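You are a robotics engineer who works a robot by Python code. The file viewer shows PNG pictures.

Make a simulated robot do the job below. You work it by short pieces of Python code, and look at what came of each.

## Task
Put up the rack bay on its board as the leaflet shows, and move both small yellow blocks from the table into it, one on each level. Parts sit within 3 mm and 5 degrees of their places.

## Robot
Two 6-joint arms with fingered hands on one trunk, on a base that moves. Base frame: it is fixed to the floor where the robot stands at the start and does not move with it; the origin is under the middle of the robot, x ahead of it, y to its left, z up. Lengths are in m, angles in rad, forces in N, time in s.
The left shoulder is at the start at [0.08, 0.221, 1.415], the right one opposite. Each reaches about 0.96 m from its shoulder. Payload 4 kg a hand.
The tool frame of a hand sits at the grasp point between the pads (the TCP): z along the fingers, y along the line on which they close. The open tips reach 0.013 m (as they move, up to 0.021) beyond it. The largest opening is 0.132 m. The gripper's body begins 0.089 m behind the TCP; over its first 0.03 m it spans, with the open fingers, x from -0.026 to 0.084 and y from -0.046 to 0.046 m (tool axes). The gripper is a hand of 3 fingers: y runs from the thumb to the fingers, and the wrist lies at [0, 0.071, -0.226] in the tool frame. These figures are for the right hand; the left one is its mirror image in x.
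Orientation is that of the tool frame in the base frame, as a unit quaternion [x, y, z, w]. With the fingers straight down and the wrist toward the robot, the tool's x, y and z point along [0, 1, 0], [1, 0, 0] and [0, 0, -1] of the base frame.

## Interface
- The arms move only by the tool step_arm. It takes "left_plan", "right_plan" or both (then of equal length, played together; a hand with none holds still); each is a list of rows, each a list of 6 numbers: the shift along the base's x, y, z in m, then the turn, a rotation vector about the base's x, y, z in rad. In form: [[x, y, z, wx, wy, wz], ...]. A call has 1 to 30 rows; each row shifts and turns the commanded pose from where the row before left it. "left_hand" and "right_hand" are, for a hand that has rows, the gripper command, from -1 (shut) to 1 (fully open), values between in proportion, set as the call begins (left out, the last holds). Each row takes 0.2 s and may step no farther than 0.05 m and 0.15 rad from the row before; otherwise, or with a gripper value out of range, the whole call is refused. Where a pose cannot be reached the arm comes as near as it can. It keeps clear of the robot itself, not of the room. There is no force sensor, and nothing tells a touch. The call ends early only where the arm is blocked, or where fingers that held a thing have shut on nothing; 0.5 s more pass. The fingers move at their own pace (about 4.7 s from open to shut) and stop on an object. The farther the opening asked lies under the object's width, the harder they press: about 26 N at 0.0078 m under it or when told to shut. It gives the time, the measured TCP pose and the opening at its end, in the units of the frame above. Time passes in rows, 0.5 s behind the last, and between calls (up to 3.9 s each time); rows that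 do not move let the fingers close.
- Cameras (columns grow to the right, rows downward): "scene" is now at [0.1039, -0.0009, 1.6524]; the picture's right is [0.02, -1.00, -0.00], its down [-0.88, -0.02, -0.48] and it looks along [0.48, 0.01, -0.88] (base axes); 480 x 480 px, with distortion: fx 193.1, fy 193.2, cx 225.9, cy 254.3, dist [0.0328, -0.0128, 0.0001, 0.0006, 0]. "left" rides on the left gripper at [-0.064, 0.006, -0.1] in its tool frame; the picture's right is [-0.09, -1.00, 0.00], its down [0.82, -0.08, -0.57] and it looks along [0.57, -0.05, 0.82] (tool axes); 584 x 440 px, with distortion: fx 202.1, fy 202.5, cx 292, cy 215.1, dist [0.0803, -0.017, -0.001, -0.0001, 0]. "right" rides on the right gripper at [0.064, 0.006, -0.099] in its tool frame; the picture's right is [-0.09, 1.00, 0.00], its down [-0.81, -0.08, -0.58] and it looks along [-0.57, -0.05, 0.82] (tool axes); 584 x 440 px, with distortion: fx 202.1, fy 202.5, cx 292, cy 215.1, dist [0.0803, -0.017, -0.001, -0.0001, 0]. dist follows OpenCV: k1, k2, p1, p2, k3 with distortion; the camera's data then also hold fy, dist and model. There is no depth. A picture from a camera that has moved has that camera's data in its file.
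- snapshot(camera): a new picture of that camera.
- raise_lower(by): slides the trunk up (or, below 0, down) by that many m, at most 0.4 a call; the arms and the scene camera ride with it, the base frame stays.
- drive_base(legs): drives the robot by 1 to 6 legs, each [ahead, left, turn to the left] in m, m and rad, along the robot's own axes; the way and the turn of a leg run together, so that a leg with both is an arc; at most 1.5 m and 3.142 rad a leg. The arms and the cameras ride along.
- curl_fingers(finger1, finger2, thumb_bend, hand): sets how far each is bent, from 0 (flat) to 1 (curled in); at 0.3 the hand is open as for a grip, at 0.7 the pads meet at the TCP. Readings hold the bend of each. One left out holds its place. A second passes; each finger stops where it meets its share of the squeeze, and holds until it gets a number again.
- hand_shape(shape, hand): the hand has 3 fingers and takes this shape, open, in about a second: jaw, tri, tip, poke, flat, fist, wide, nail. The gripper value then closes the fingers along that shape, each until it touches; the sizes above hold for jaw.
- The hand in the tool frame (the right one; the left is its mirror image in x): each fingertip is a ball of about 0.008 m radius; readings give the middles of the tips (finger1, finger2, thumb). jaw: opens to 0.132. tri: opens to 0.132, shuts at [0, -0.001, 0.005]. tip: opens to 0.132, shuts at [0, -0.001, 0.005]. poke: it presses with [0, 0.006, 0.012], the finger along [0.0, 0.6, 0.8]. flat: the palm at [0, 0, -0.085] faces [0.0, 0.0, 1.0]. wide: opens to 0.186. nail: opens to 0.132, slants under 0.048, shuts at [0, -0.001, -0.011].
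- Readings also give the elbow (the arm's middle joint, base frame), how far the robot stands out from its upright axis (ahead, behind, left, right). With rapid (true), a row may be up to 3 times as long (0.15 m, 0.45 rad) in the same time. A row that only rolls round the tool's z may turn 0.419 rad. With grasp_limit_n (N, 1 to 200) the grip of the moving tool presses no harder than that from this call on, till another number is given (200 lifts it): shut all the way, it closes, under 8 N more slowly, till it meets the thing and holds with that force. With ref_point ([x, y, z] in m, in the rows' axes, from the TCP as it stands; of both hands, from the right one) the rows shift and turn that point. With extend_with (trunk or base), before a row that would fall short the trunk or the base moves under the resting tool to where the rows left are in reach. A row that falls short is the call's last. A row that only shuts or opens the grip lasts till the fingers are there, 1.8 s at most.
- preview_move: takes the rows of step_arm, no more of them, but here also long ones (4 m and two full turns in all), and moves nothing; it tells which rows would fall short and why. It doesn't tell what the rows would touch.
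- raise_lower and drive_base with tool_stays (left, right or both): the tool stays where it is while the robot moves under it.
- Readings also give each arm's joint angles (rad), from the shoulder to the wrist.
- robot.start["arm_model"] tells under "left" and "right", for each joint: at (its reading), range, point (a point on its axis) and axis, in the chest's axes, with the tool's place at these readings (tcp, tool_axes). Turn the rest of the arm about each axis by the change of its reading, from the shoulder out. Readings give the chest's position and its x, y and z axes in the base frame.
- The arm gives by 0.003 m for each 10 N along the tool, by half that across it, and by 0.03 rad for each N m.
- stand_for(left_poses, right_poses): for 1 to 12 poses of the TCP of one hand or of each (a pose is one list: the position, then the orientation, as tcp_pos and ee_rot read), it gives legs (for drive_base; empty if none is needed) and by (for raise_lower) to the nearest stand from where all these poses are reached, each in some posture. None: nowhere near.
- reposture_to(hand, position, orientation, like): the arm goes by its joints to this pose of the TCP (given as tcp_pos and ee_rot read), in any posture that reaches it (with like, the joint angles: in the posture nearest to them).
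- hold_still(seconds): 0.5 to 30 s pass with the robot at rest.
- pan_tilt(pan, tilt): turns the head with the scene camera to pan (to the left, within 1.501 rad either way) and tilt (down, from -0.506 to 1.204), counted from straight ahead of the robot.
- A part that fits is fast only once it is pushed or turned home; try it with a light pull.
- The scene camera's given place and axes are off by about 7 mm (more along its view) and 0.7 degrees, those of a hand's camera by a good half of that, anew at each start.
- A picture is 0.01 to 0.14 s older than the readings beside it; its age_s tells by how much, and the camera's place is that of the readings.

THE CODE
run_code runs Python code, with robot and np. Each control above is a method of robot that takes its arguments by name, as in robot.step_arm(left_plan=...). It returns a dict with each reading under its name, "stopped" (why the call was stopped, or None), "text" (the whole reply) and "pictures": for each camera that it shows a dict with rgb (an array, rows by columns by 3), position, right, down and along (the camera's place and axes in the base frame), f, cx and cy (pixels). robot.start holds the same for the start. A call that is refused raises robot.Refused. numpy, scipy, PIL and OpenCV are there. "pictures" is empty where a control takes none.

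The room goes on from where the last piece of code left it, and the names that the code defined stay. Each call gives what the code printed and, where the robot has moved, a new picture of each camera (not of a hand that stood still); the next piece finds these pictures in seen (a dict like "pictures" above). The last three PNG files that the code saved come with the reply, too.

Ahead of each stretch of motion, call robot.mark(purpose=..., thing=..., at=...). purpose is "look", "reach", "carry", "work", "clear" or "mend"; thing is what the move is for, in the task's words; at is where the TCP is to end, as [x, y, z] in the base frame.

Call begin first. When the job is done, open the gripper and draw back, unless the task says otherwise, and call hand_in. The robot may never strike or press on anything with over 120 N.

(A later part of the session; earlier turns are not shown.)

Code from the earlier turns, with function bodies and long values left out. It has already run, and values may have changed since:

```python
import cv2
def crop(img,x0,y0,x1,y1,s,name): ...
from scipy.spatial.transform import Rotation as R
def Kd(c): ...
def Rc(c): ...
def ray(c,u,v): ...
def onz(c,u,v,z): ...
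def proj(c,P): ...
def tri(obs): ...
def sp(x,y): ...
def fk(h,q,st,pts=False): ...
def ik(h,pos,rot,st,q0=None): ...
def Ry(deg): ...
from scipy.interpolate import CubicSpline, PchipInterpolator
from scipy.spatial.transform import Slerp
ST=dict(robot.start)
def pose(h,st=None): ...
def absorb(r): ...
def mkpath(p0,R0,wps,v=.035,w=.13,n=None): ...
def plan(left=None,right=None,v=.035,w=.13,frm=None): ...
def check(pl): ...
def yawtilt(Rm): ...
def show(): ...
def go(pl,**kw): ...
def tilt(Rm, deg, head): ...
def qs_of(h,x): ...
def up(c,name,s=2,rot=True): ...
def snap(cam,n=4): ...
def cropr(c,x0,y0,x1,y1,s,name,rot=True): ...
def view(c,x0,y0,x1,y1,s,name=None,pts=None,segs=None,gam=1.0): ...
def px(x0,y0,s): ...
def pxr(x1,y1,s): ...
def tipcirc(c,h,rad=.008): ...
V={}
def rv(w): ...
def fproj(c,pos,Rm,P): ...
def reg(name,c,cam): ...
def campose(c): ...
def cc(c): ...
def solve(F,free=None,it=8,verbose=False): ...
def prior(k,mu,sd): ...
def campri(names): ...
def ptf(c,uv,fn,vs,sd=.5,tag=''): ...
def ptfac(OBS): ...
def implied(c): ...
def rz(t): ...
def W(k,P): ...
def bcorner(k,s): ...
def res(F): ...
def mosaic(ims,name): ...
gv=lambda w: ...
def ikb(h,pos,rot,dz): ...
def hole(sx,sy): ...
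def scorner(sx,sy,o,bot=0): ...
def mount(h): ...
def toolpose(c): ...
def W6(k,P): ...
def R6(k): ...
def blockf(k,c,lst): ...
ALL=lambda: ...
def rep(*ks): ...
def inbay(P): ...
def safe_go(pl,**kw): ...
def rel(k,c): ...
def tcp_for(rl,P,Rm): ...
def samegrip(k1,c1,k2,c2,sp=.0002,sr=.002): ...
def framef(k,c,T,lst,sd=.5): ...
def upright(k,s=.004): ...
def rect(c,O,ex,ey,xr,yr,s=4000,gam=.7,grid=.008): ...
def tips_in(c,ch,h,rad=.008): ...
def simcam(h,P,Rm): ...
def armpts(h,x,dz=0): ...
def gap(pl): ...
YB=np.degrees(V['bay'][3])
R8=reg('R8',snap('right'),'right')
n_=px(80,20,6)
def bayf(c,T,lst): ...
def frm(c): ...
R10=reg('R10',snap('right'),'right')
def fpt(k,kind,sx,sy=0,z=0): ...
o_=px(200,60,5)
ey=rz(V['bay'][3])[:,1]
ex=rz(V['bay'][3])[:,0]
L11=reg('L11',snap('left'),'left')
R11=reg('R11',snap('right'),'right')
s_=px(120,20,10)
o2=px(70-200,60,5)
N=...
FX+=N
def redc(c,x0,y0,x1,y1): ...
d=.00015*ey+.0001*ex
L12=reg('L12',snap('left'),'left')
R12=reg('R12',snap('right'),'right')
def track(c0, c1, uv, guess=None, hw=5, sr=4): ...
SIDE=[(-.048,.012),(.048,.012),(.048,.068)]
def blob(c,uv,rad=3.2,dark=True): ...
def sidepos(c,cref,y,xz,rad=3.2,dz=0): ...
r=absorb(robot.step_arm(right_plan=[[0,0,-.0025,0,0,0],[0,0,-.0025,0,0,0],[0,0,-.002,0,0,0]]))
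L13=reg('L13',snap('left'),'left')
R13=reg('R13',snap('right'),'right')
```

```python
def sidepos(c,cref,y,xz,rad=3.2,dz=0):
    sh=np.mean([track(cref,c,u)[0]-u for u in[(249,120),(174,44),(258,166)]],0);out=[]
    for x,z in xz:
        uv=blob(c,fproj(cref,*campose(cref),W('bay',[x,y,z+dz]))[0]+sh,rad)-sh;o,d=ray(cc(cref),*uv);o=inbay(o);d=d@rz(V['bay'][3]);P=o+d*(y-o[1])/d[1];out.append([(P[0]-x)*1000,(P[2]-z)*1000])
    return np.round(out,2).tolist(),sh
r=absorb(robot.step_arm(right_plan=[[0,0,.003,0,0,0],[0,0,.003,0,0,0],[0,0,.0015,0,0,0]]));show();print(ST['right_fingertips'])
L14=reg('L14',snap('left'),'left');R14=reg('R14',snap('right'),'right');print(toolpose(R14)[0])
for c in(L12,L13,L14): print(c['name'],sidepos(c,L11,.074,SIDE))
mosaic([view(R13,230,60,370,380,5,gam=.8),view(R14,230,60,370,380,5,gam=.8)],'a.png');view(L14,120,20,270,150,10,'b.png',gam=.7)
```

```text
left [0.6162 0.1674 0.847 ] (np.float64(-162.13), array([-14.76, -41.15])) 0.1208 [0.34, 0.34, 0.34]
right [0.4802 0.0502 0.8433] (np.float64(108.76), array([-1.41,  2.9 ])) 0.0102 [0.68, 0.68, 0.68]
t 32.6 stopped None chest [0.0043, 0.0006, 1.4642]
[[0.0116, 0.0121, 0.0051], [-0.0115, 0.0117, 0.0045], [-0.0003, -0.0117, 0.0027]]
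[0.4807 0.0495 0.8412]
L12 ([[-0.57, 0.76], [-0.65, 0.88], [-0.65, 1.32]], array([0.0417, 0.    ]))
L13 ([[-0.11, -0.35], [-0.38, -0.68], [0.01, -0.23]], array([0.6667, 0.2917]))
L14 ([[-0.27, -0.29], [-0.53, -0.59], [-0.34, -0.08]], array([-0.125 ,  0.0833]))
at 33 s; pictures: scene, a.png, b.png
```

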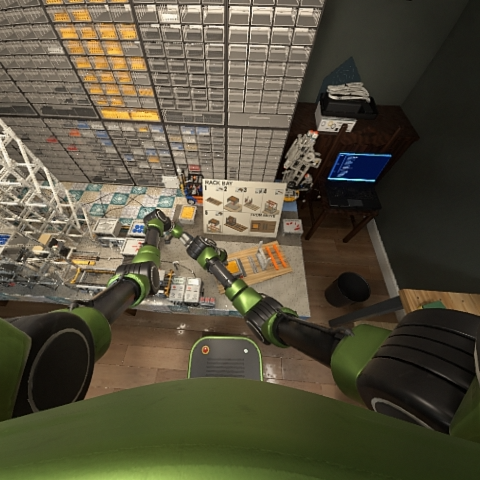

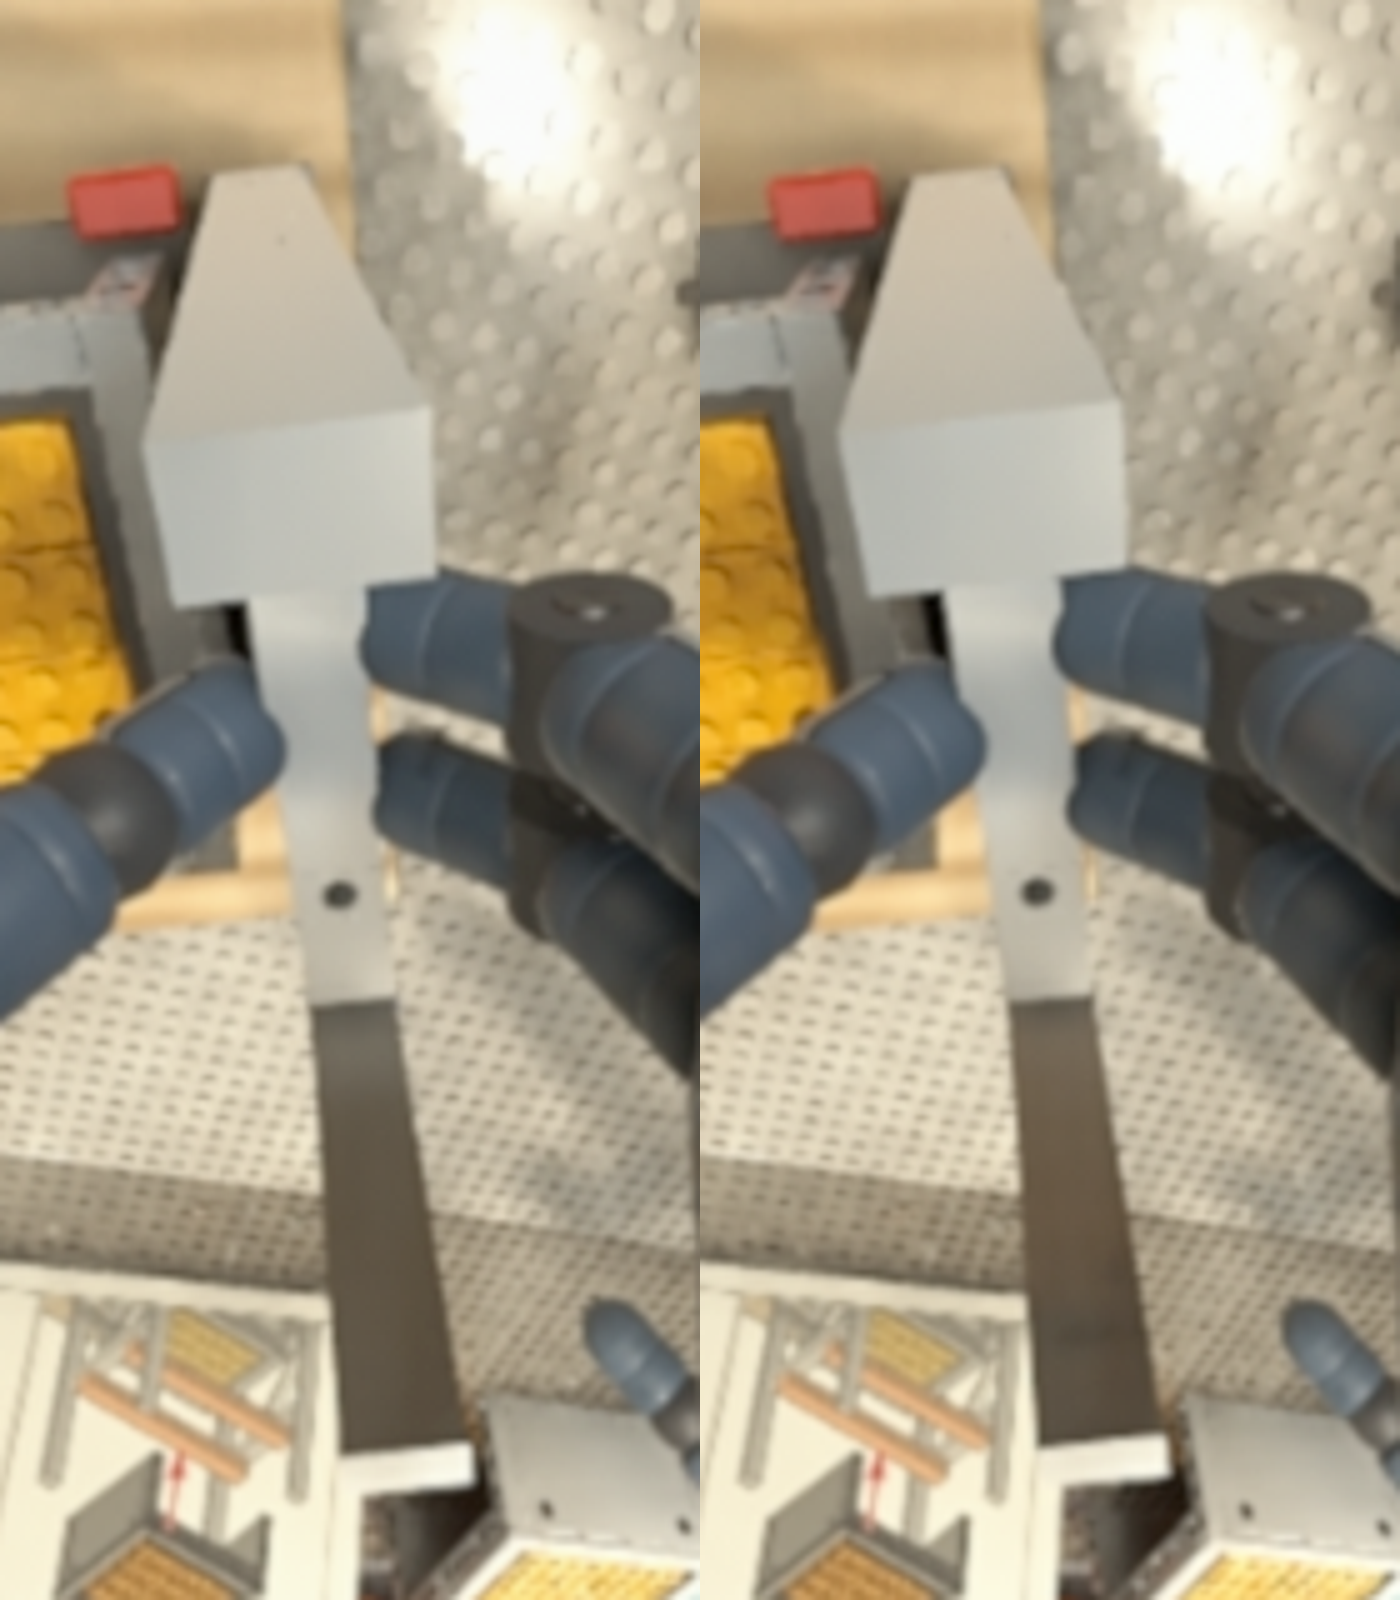

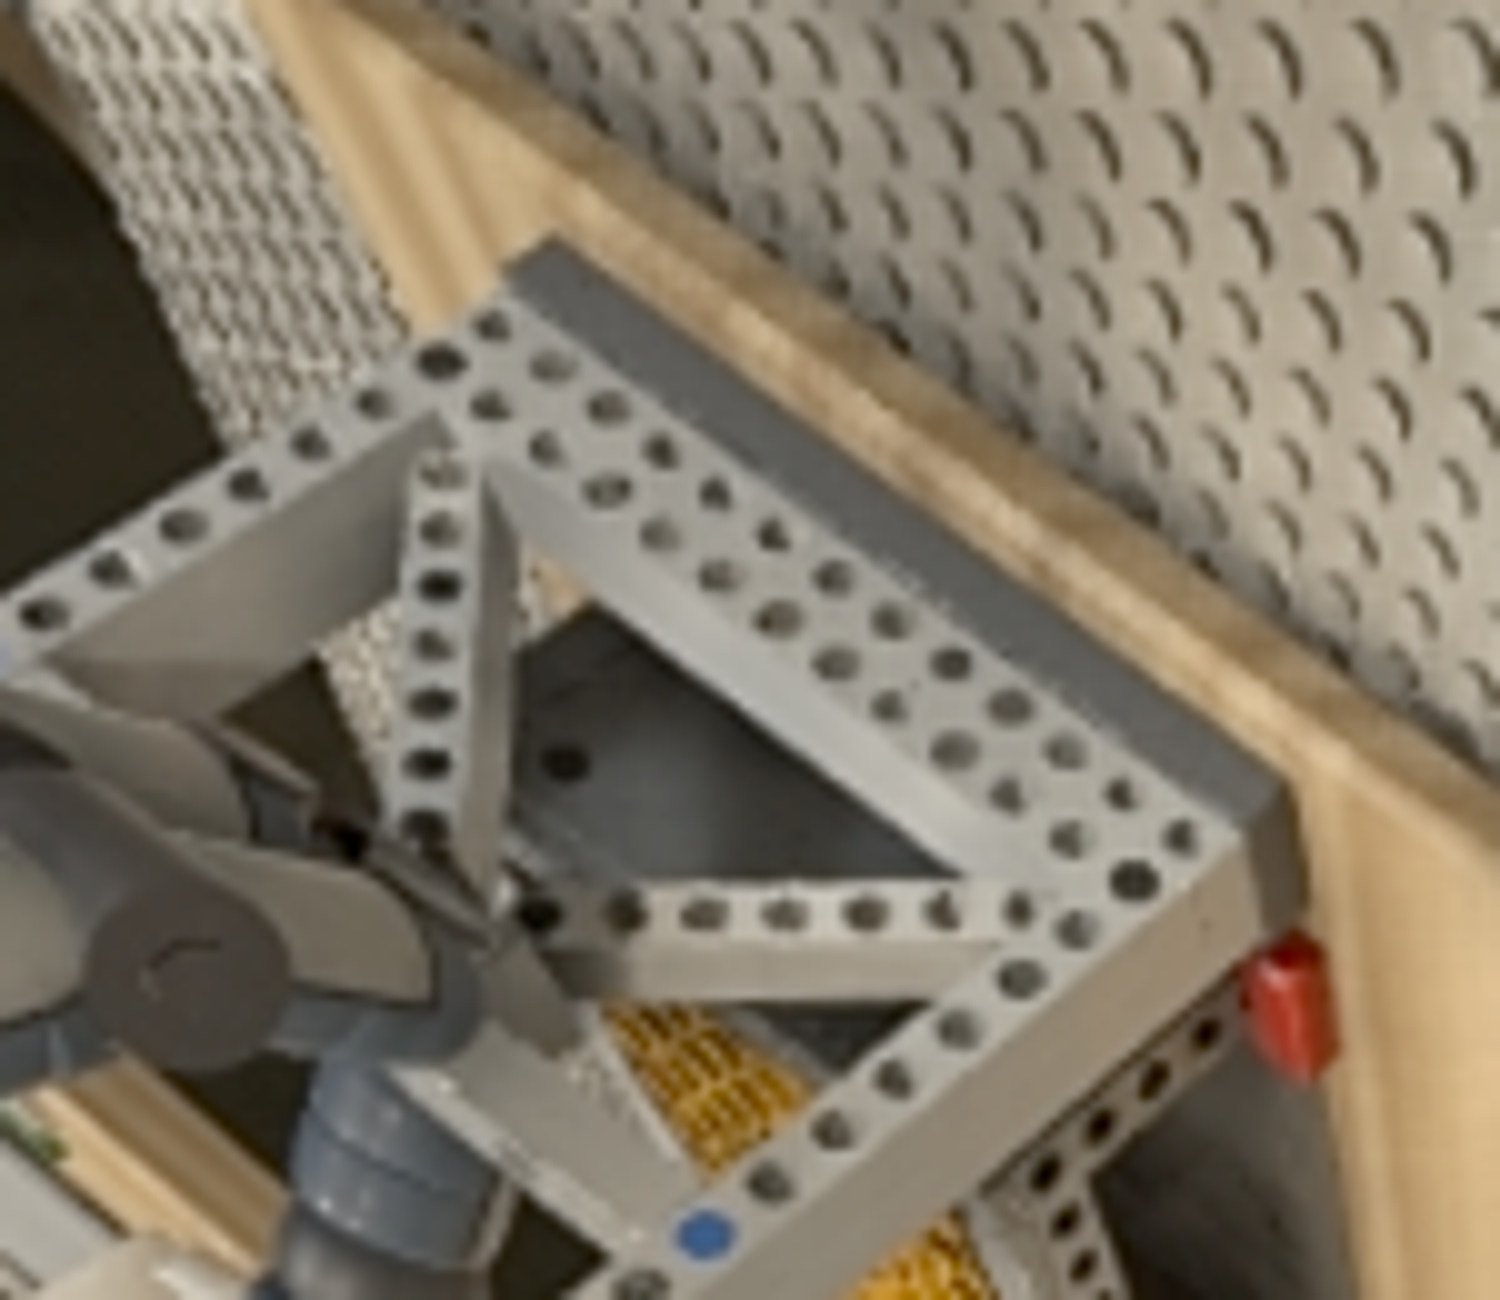

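```python
robot.mark(purpose='clear',thing='first upright frame',at=[.480,.049,.868])
r=absorb(robot.step_arm(right_plan=[[0]*6],right_hand=gv(.027)));show()
# where the free hand stands now: hover pose of R11 plus the commanded shifts since
p11,R11t=toolpose(R11);cur=p11+d+[0,0,-.0105-.007+.0075]
RG=tilt(Ry(YB+90),5,YB+90)
g=W6('F2',[0,0,.0675])-RG@np.array([0,0,.004])
robot.mark(purpose='reach',thing='second upright frame of the rack bay',at=[float(x) for x in g])
pl=plan(right=[(cur+[0,0,.026]-.001*ey,R11t),((cur+g)/2+[0,0,.04],RG),(g+[0,0,.028]+.001*ey,RG),(g,RG)],v=.03,frm={'right':(cur,R11t)})
def easy(h,p0,R0,segs):
    # segs: (pos, rot, rows); one smooth curve through all, given rows for each stretch
    Ps=np.array([p0]+[s[0] for s in segs]);RR=R.from_matrix(np.array([R0]+[s[1] for s in segs]));t=np.r_[0,np.cumsum([s[2] for s in segs])].astype(float)
    f=PchipInterpolator(np.r_[-1,t,t[-1]+1],np.vstack([Ps[:1],Ps,Ps[-1:]]));s=np.arange(t[-1]+1);P=f(s);Q=Slerp(t,RR)(s)
    return {h:([list(map(float,np.r_[P[i+1]-P[i],(Q[i+1]*Q[i].inv()).as_rotvec()])) for i in range(len(s)-1)],P,Q)}
pl=easy('right',cur,R11t,[(cur+[0,0,.027],R11t,2),((cur+g)/2+[0,0,.038],RG,4),(g+[0,0,.028],RG,4),(g,RG,3)])
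print(inbay(pl['right'][1]));check(pl)
safe_go(pl)
L15=reg('L15',snap('left'),'left');R15=reg('R15',snap('right'),'right');print(toolpose(R15)[0],g)
print(sidepos(L15,L11,.074,SIDE))
mosaic([view(R15,230,60,370,380,5,gam=.8),view(R15,410,40,584,260,5,gam=.8)],'a.png');view(L15,80,20,300,240,6,'b.png',gam=.8)
```

```text
left [0.6159 0.1672 0.8472] (np.float64(-162.13), array([-14.76, -41.15])) 0.1208 [0.34, 0.34, 0.34]
right [0.4809 0.0505 0.8437] (np.float64(108.65), array([-1.33,  3.15])) 0.0264 [0.62, 0.62, 0.62]
t 33.9 stopped None chest [0.0041, 0.0004, 1.4644]
[[ 0.0007  0.0659  0.0726]
 [ 0.0007  0.0659  0.0849]
 [ 0.0007  0.0659  0.0996]
 [ 0.0007  0.0526  0.1038]
 [ 0.0005  0.0204  0.107 ]
 [ 0.0004 -0.0193  0.109 ]
 [ 0.0003 -0.0553  0.1098]
 [ 0.0002 -0.0913  0.1089]
 [ 0.0001 -0.131   0.1065]
 [-0.     -0.1632  0.1031]
 [-0.0001 -0.1764  0.099 ]
 [-0.0001 -0.1764  0.0898]
 [-0.0001 -0.1764  0.0773]
 [-0.0001 -0.1764  0.071 ]]
right 13 min [-0.7   0.23 -0.    1.19 -0.62 -1.83 -1.74] max [-0.19  0.34 -0.    1.45 -0.6  -1.48 -1.25] end [-0.19  0.25 -0.    1.31 -0.6  -1.48 -1.69]
every row is in reach
right fingertips at the last pose, as now bent (base frame): [[0.542, -0.163, 0.839], [0.564, -0.154, 0.839], [0.568, -0.2, 0.836]]
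left [0.6152 0.1654 0.8473] (np.float64(-162.13), array([-14.76, -41.15])) 0.1208 [0.34, 0.34, 0.34]
right [ 0.5607 -0.179   0.8418] (np.float64(109.25), array([-1.63,  4.83])) 0.0268 [0.62, 0.62, 0.62]
t 37.1 stopped None chest [0.0047, 0.0016, 1.4647]
[ 0.5613 -0.1796  0.8414] [ 0.5605 -0.1794  0.8408]
([[-0.57, -0.42], [-0.52, -0.65], [-0.34, 0.01]], array([ 0.    , -0.0833]))
at 37 s; pictures: scene, right, a.png, b.png
```

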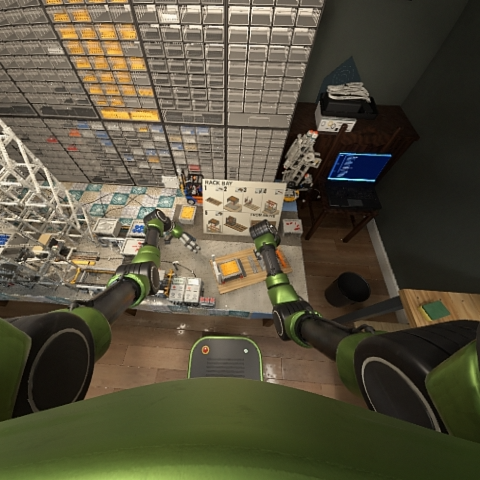

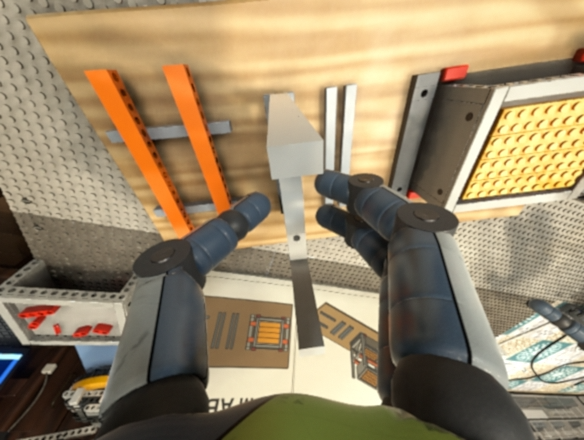

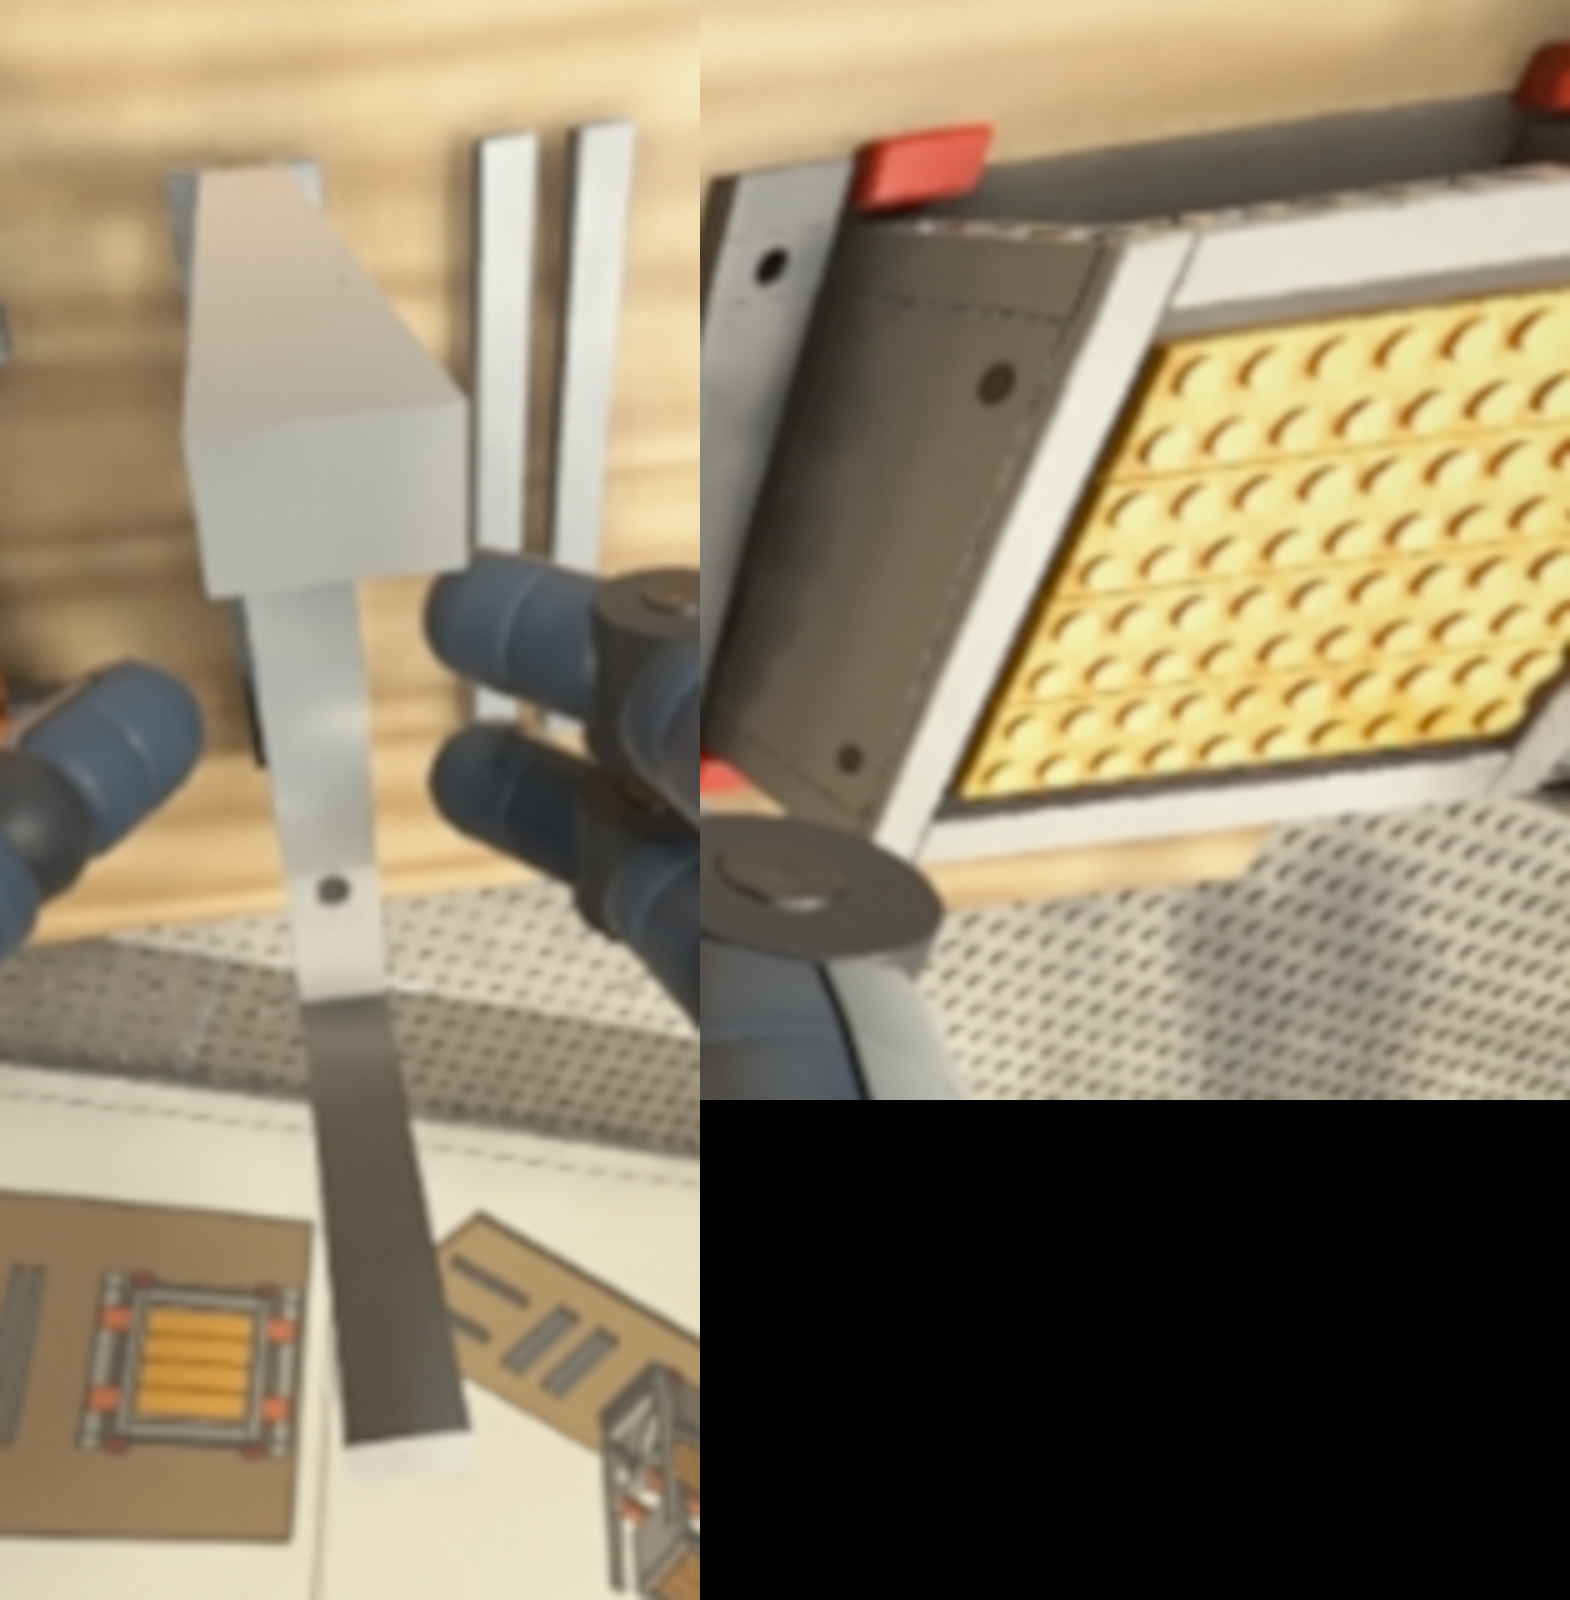

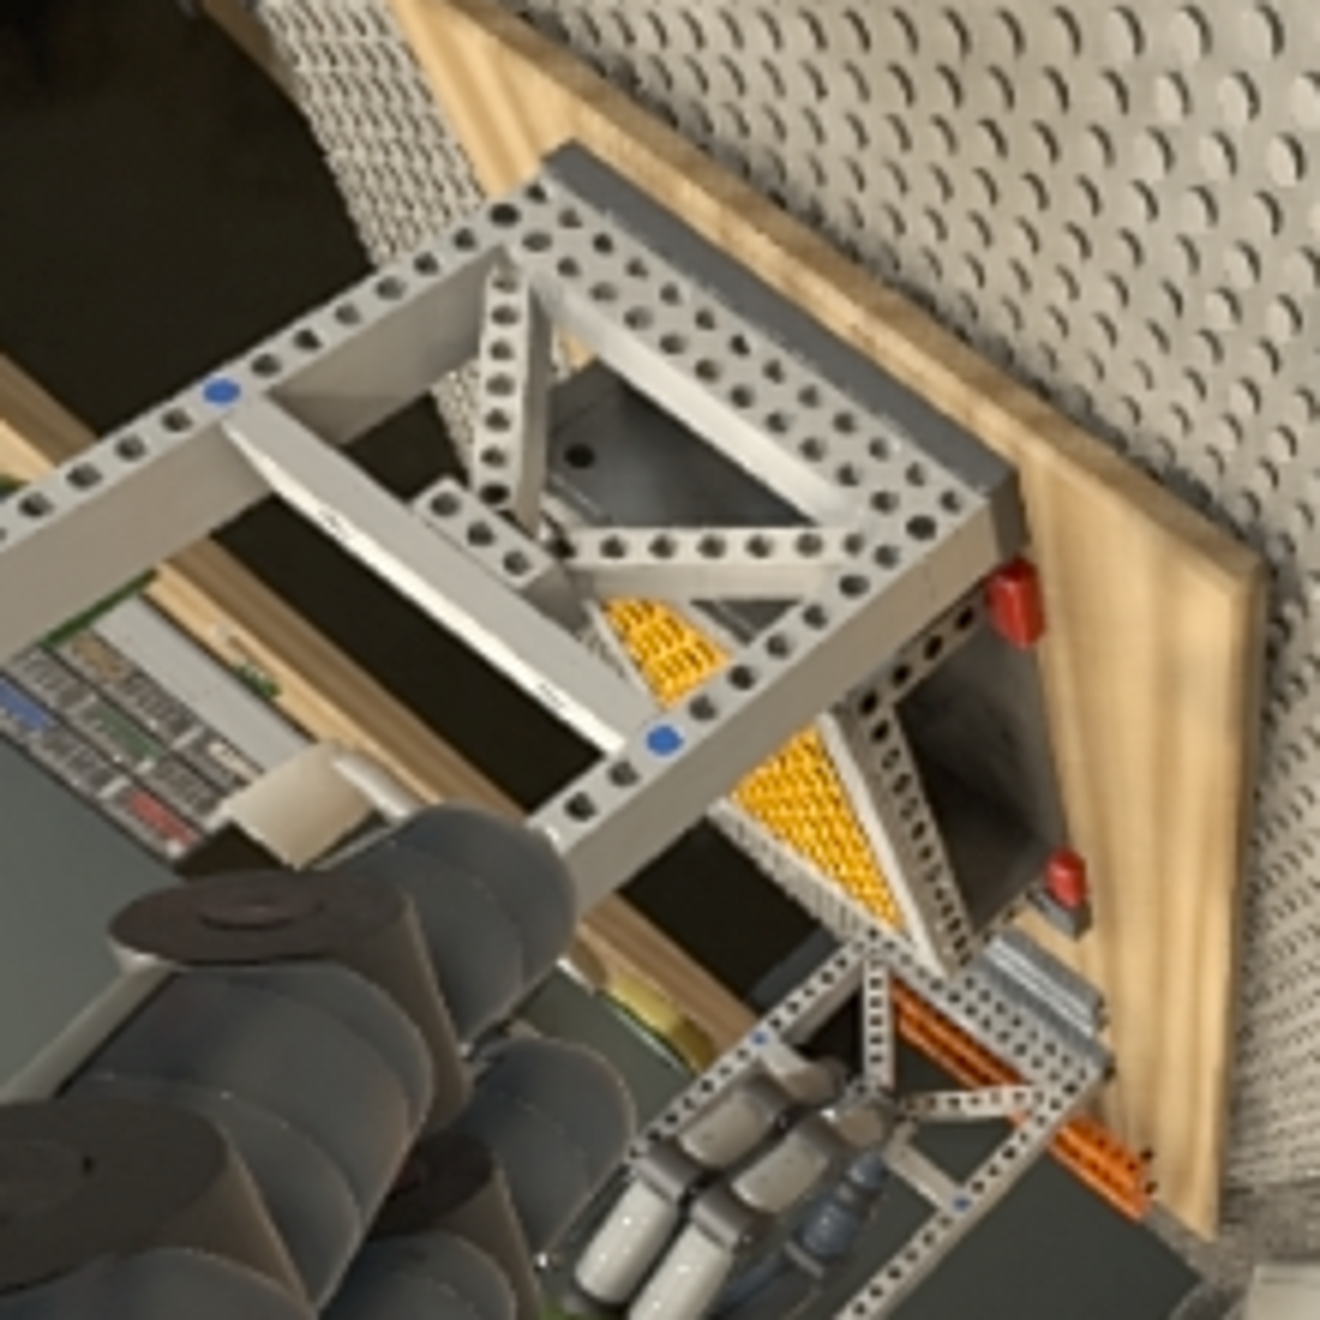

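```python
t_=px(230,60,5);t2=px(410-140,40,5)
N=framef('F2',R15,t_,[((186,434),('top',-1,-1)),((466,399),('top',-1,1)),((211,600),('topin',-1,-1)),((469,568),('topin',-1,1)),((333,890),('hole',1)),((303,1003),('junc',1,-1)),((386,996),('junc',1,1)),((346,1447),('topin',1,-1)),((470,1430),('topin',1,1)),((201,173),('bot',-1,-1)),((291,165),('bot',-1,1))])
N+=bayf(R15,t2,[((771,266),(-1,-1)),((738,177),(-1,-1,1)),((857,156),(-1,-1,-1))])+blockf('B1_f',R15,[(t2(1123,243),(-1,-1,1))])
FX+=N;sd=solve(ALL(),it=6);res(N);tp,tR=toolpose(R15);print(tp,yawtilt(tR),'crossbar mid in tool',tR.T@(W6('F2',[0,0,.068])-tp))
assert np.linalg.norm(tR.T@(W6('F2',[0,0,.068])-tp)-[0,0,.0037])<.0018
rlF2=rel('F2',R15)
r=absorb(robot.step_arm(right_plan=[[0]*6],right_hand=-1));show();print(ST['right_fingertips'])
assert .007<ST['right_gripper_width']<.0125
tp2,tR2=tcp_for(rlF2,W('bay',[0,-.068,0]),rz(V['bay'][3]))
robot.mark(purpose='carry',thing='second upright frame of the rack bay',at=[float(x) for x in tp2])
pl=easy('right',tp,tR,[(tp+[0,0,.017],tR,2),((tp+tp2)/2+[0,0,.026],tR2,3),(tp2+[0,0,.019],tR2,3),(tp2+[0,0,.012],tR2,1)])
safe_go(pl)
L16=reg('L16',snap('left'),'left');R16=reg('R16',snap('right'),'right');print(toolpose(R16)[0],tp2)
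mosaic([view(R16,230,60,370,380,5,gam=.8),view(R16,370,40,584,260,5,gam=.8)],'a.png');view(L16,160,130,280,250,10,'b.png',gam=.7)
```

```text
R15 F2('top', -1, -1)[ 0.  -0.1]; R15 F2('top', -1, 1)[0.2 0.2]; R15 F2('topin', -1, -1)[ 0.3 -0.2]; R15 F2('topin', -1, 1)[-0.5  0.1]; R15 F2('hole', 1)[-0.1  0.2]; R15 F2('junc', 1, -1)[-0.4 -0. ]; R15 F2('junc', 1, 1)[ 0.1 -0.8]; R15 F2('topin', 1, -1)[-0.2 -0. ]; R15 F2('topin', 1, 1)[ 0.6 -0.1]; R15 F2('bot', -1, -1)[-0.4  0.2]; R15 F2('bot', -1, 1)[-1.4 -0.1]; R15 bay(-1, -1)[-0. -0.]; R15 bay(-1, -1, 1)[ 0.6 -0.2]; R15 bay(-1, -1, -1)[-0.9  0.5]; R15 B1_f(-1, -1, 1)[0.6 0.1]
[ 0.5612 -0.1799  0.8408] (np.float64(109.24), array([-1.73,  4.83])) crossbar mid in tool [0.0005 0.0009 0.0033]
left [0.6154 0.1654 0.8473] (np.float64(-162.13), array([-14.76, -41.15])) 0.1208 [0.34, 0.34, 0.34]
right [ 0.5605 -0.1789  0.8416] (np.float64(109.36), array([-1.64,  4.83])) 0.009 [0.68, 0.68, 0.68]
t 38.5 stopped None chest [0.0048, 0.0016, 1.4647]
[[0.012, 0.0124, 0.0041], [-0.0121, 0.0118, 0.0048], [0.0001, -0.0102, 0.0035]]
left [0.6153 0.1655 0.8472] (np.float64(-162.13), array([-14.76, -41.15])) 0.1208 [0.34, 0.34, 0.34]
right [ 0.5244 -0.0777  0.8549] (np.float64(109.73), array([-1.58,  5.07])) 0.009 [0.68, 0.68, 0.68]
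t 40.8 stopped None chest [0.0047, 0.0018, 1.4647]
[ 0.5255 -0.0777  0.8529] [ 0.5252 -0.0782  0.8411]
at 41 s; pictures: scene, right, a.png, b.png
```

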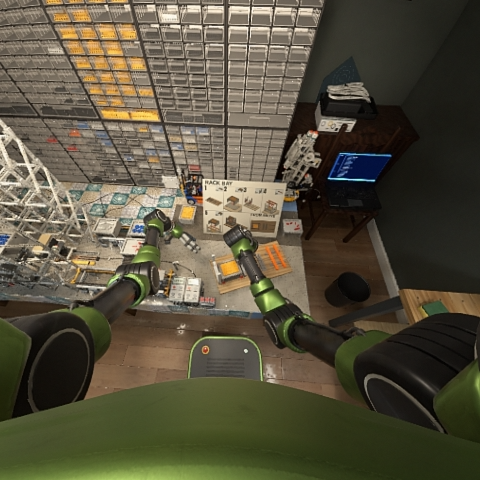

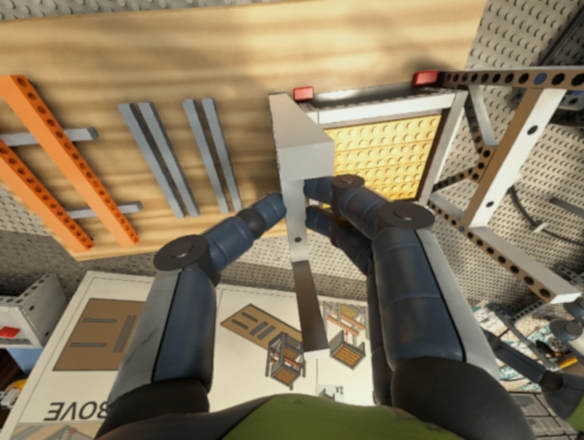

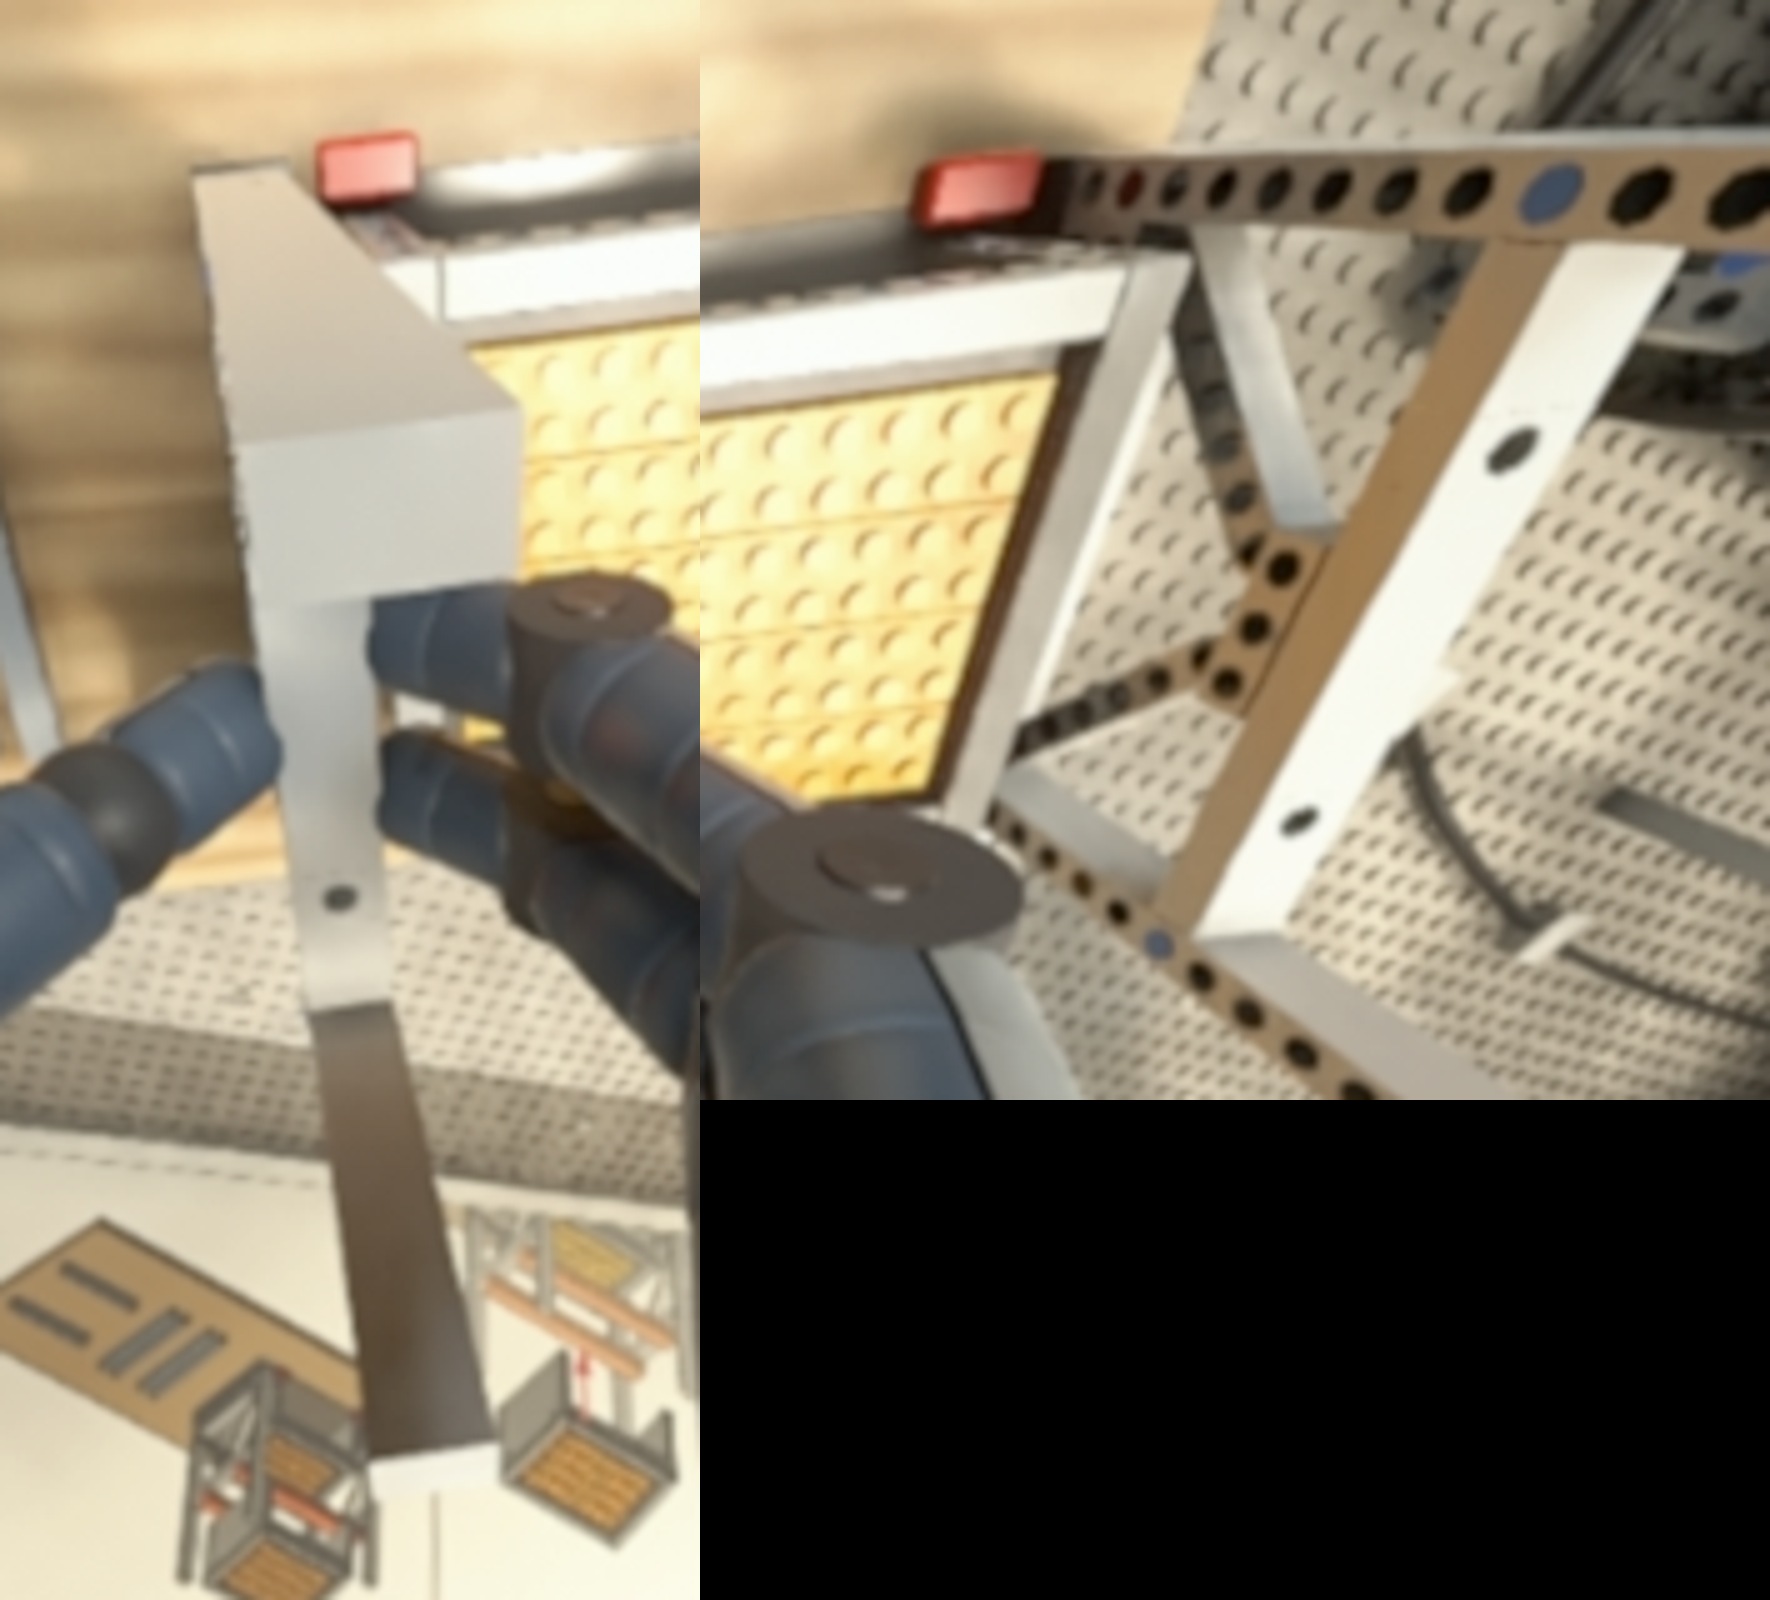

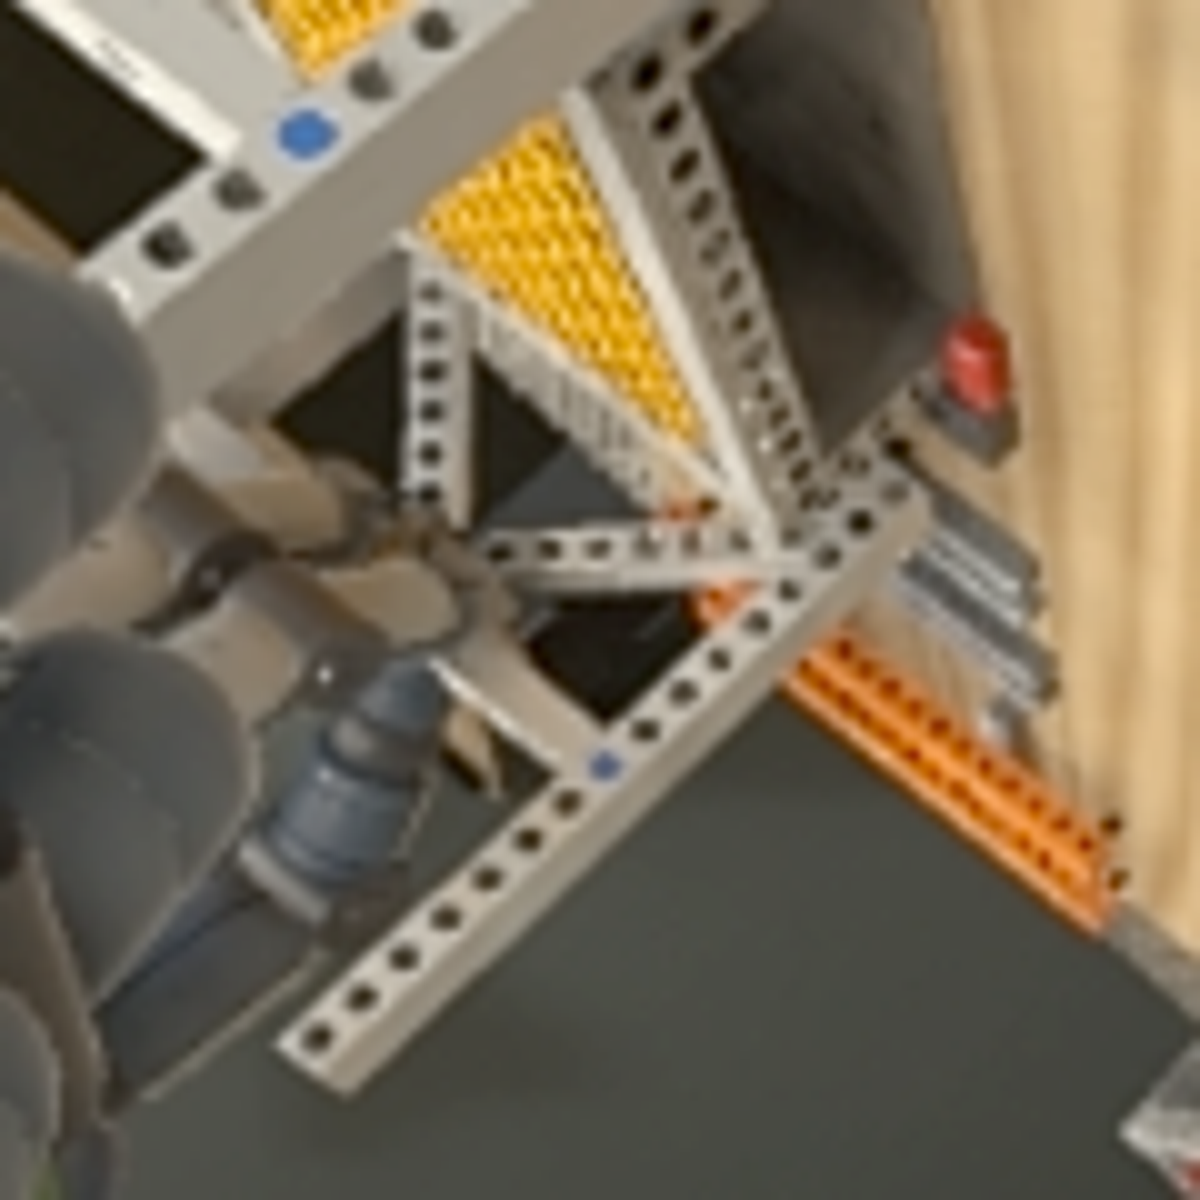

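```python
u2=px(370-140,40,5);v_=px(160,130,10)
def seated(k,y): return dict(v=[k,'bay'],f=lambda:np.r_[(V[k][:3]-W('bay',[0,y,0]))/.0003,(V[k][3]-V['bay'][3])/.003,V[k][4:]/.005],tag='seated')
V['F1f']=np.r_[W('bay',[0,.068,0]),V['bay'][3],0,0];V['F2_16']=np.r_[W('bay',[0,-.068,.012]),V['bay'][3],0,0]
N=framef('F2_16',R16,t_,[((245,446),('top',-1,-1)),((523,404),('top',-1,1)),((263,613),('topin',-1,-1)),((519,577),('topin',-1,1)),((340,899),('hole',1)),((310,1011),('junc',1,-1)),((391,1002),('junc',1,1)),((370,1462),('topin',1,-1)),((494,1441),('topin',1,1)),((193,181),('bot',-1,-1)),((282,169),('bot',-1,1))])
N+=framef('F2_16',L16,v_,[((604,766),('blue',1,1)),((317,1040),('side',.048,1,.124)),((859,522),('side',.048,1,.012))])
N+=framef('F1f',R16,u2,[((1512,450),('hole',-1)),((1298,820),('hole',1)),((1551,194),('blue',-1,-1)),((1158,943),('blue',1,-1)),((1131,187),('side',-.048,-1,.012)),((1254,629),('side',0,-1,.06)),((1194,941),('junc',1,-1))])
N+=framef('F1f',L16,lambda *x:x,[(blob(L16,n_(221,391)),('blue',-1,1)),(v_(306,134),('blue',1,1)),(blob(L16,n_(505,215)),('side',-.048,1,.012)),(blob(L16,n_(922,527)),('side',.048,1,.012))])+[seated('F1f',.068)]
N+=blockf('B1_f',R16,[(u2(1192,257),(-1,1,1))])+bayf(R16,t_,[((190,167),(-1,-1,1,1)),((290,157),(-1,-1,-1,1))])
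sh=np.mean([track(L11,L16,u)[0]-u for u in[(249,120),(174,44),(258,166)]],0);print(sh)
def samecam(c1,c2):
    def f():
        a1,b1=campose(c1);a2,b2=campose(c2);M=b1@b2.T
        return np.r_[(a1-a2)/.0001,np.array([M[2,1]-M[1,2],M[0,2]-M[2,0],M[1,0]-M[0,1]])/2/.0004]
    return dict(v=['n_'+c1['name'],'n_'+c2['name']],f=f,tag='samecam')
N+=[samecam(L11,L16)]
V['stop']=np.array([.0486,.049,-.005])
for c,box,sy in[(R11,(240,85,275,108),1),(R11,(112,98,155,120),-1),(R16,(288,82,320,104),-1),(R16,(408,66,444,90),1),(R15,(436,60,474,88),-1),(R8,(372,68,404,92),-1),(R8,(498,52,540,75),1)]:
    N.append(ptf(c,redc(c,*box),(lambda sy=sy:W('bay',V['stop']*[-1,sy,1])),['bay','stop'],sd=.7,tag='stop'))
FX+=N;sd=solve(ALL(),it=6);rep('bay','F1f','F2_16','n_R16','stop');res(N)
print('pins',inbay(W6('F2_16',[[-.04,0,0],[.04,0,0],[0,0,.068]])))
rl=rel('F2_16',R16);tp,tR=toolpose(R16);tp2,tR2=tcp_for(rl,W('bay',[0,-.068,0]),rz(V['bay'][3]));print(rl,tp,yawtilt(tR),tp2,yawtilt(tR2))
```

```text
[ 0.     -0.0833]
bay [ 0.5015 -0.013   0.7699  0.3412] +- [0.0005 0.0003 0.0009 0.0015] [19.55]
F1f [ 0.4789  0.0511  0.7697  0.3431 -0.0007  0.0006] +- [0.0005 0.0004 0.0009 0.0026 0.0035 0.0026] [19.66 -0.04  0.03]
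F2_16 [ 0.5248 -0.0774  0.7835  0.3449 -0.0196 -0.0103] +- [0.0006 0.0004 0.001  0.0025 0.0028 0.0025] [19.76 -1.12 -0.59]
n_R16 [-0.0007 -0.0003  0.0006  0.0001 -0.0003  0.0001] +- [0.0004 0.0004 0.0004 0.0017 0.0016 0.0015] [ 0.   -0.02  0.01]
stop [ 0.0489  0.0488 -0.0025] +- [0.0002 0.0003 0.0005] 
R16 F2_16('top', -1, -1)[-0.6 -0.4]; R16 F2_16('top', -1, 1)[0.5 0.8]; R16 F2_16('topin', -1, -1)[ 0.  -0.4]; R16 F2_16('topin', -1, 1)[-0.   0.1]; R16 F2_16('hole', 1)[ 0. -0.]; R16 F2_16('junc', 1, -1)[-0.5  0.2]; R16 F2_16('junc', 1, 1)[ 0.4 -0.5]; R16 F2_16('topin', 1, -1)[-0.2 -0. ]; R16 F2_16('topin', 1, 1)[0.7 0.1]; R16 F2_16('bot', -1, -1)[ 0.4 -0.3]; R16 F2_16('bot', -1, 1)[-0.4  0.2]; L16 F2_16('blue', 1, 1)[0.4 0.1]; L16 F2_16('side', 0.048, 1, 0.124)[ 0.1 -0.2]; L16 F2_16('side', 0.048, 1, 0.012)[0.2 0.4]; R16 F1f('hole', -1)[-0.1 -0. ]; R16 F1f('hole', 1)[0.1 0.2]; R16 F1f('blue', -1, -1)[-0.  -0.2]; R16 F1f('blue', 1, -1)[0.2 0.1]; R16 F1f('side', -0.048, -1, 0.012)[0.4 0. ]; R16 F1f('side', 0, -1, 0.06)[ 0.4 -0.1]; R16 F1f('junc', 1, -1)[-0.6 -0.1]; L16 F1f('blue', -1, 1)[ 0.2 -0.1]; L16 F1f('blue', 1, 1)[ 0.2 -0. ]; L16 F1f('side', -0.048, 1, 0.012)[-0.   0.2]; L16 F1f('side', 0.048, 1, 0.012)[-0.1  0.4]; seated[ 0.2  0.1 -0.3  0.3 -0.1  0.1]; R16 B1_f(-1, 1, 1)[-0.2 -0. ]; R16 bay(-1, -1, 1, 1)[ 0.1 -0.2]; R16 bay(-1, -1, -1, 1)[-0.8 -0.2]; samecam[-0.2  0.1  0.  -0.   0.  -0.2]; R11 stop[-0.1  0.1]; R11 stop[-0.9 -0.1]; R16 stop[1.  0.8]; R16 stop[-0.3  0.5]; R15 stop[-1.8 -0.1]; R8 stop[ 5.8 -1. ]; R8 stop[ 0.1 -0.2]
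pins [[-0.0397 -0.0686  0.0135]
 [ 0.0403 -0.0683  0.0137]
 [ 0.0001 -0.067   0.0816]]
(array([ 0.0002, -0.0062,  0.0698]), array([[-1.    , -0.0009, -0.0006],
       [-0.001 ,  0.9932,  0.1165],
       [ 0.0005,  0.1165, -0.9932]])) [ 0.5249 -0.0779  0.8535] (np.float64(109.84), array([-1.65,  5.17])) [ 0.5251 -0.079   0.8399] (np.float64(109.61), array([-2.21,  6.3 ]))
at 41 s; pictures: none, as the robot has not moved
```

```python
robot.mark(purpose='work',thing='second upright frame, pressed into the right strip',at=[float(x) for x in tp2])
w=R.from_matrix(tR2@tR.T).as_rotvec();d=tp2-tp
rows=[[d[0],d[1],-.002,*w],[0,0,-.003,0,0,0],[0,0,-.003,0,0,0],[0,0,-.003,0,0,0],[0,0,-.002,0,0,0]]
r=absorb(robot.step_arm(right_plan=[[float(x) for x in a_] for a_ in rows]));show()
L17=reg('L17',snap('left'),'left');R17=reg('R17',snap('right'),'right')
SIDE2=[(.048,.012),(.048,.068),(.048,.124)]
print(sidepos(L17,L11,-.062,SIDE2,rad=2.4,dz=.001))
mosaic([view(R16,230,60,370,380,5,gam=.8),view(R17,230,60,370,380,5,gam=.8)],'a.png');view(L17,160,130,280,250,10,'b.png',gam=.7)
```

```text
left [0.6153 0.1656 0.8472] (np.float64(-162.13), array([-14.76, -41.15])) 0.1208 [0.34, 0.34, 0.34]
right [ 0.5255 -0.0799  0.8415] (np.float64(109.01), array([-2.19,  6.13])) 0.0094 [0.68, 0.68, 0.68]
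t 42.1 stopped None chest [0.0046, 0.0019, 1.4647]
([[-0.62, 1.04], [-0.23, 1.7], [0.21, 1.18]], array([0.    , 0.0417]))
at 42 s; pictures: scene, right, a.png, b.png
```

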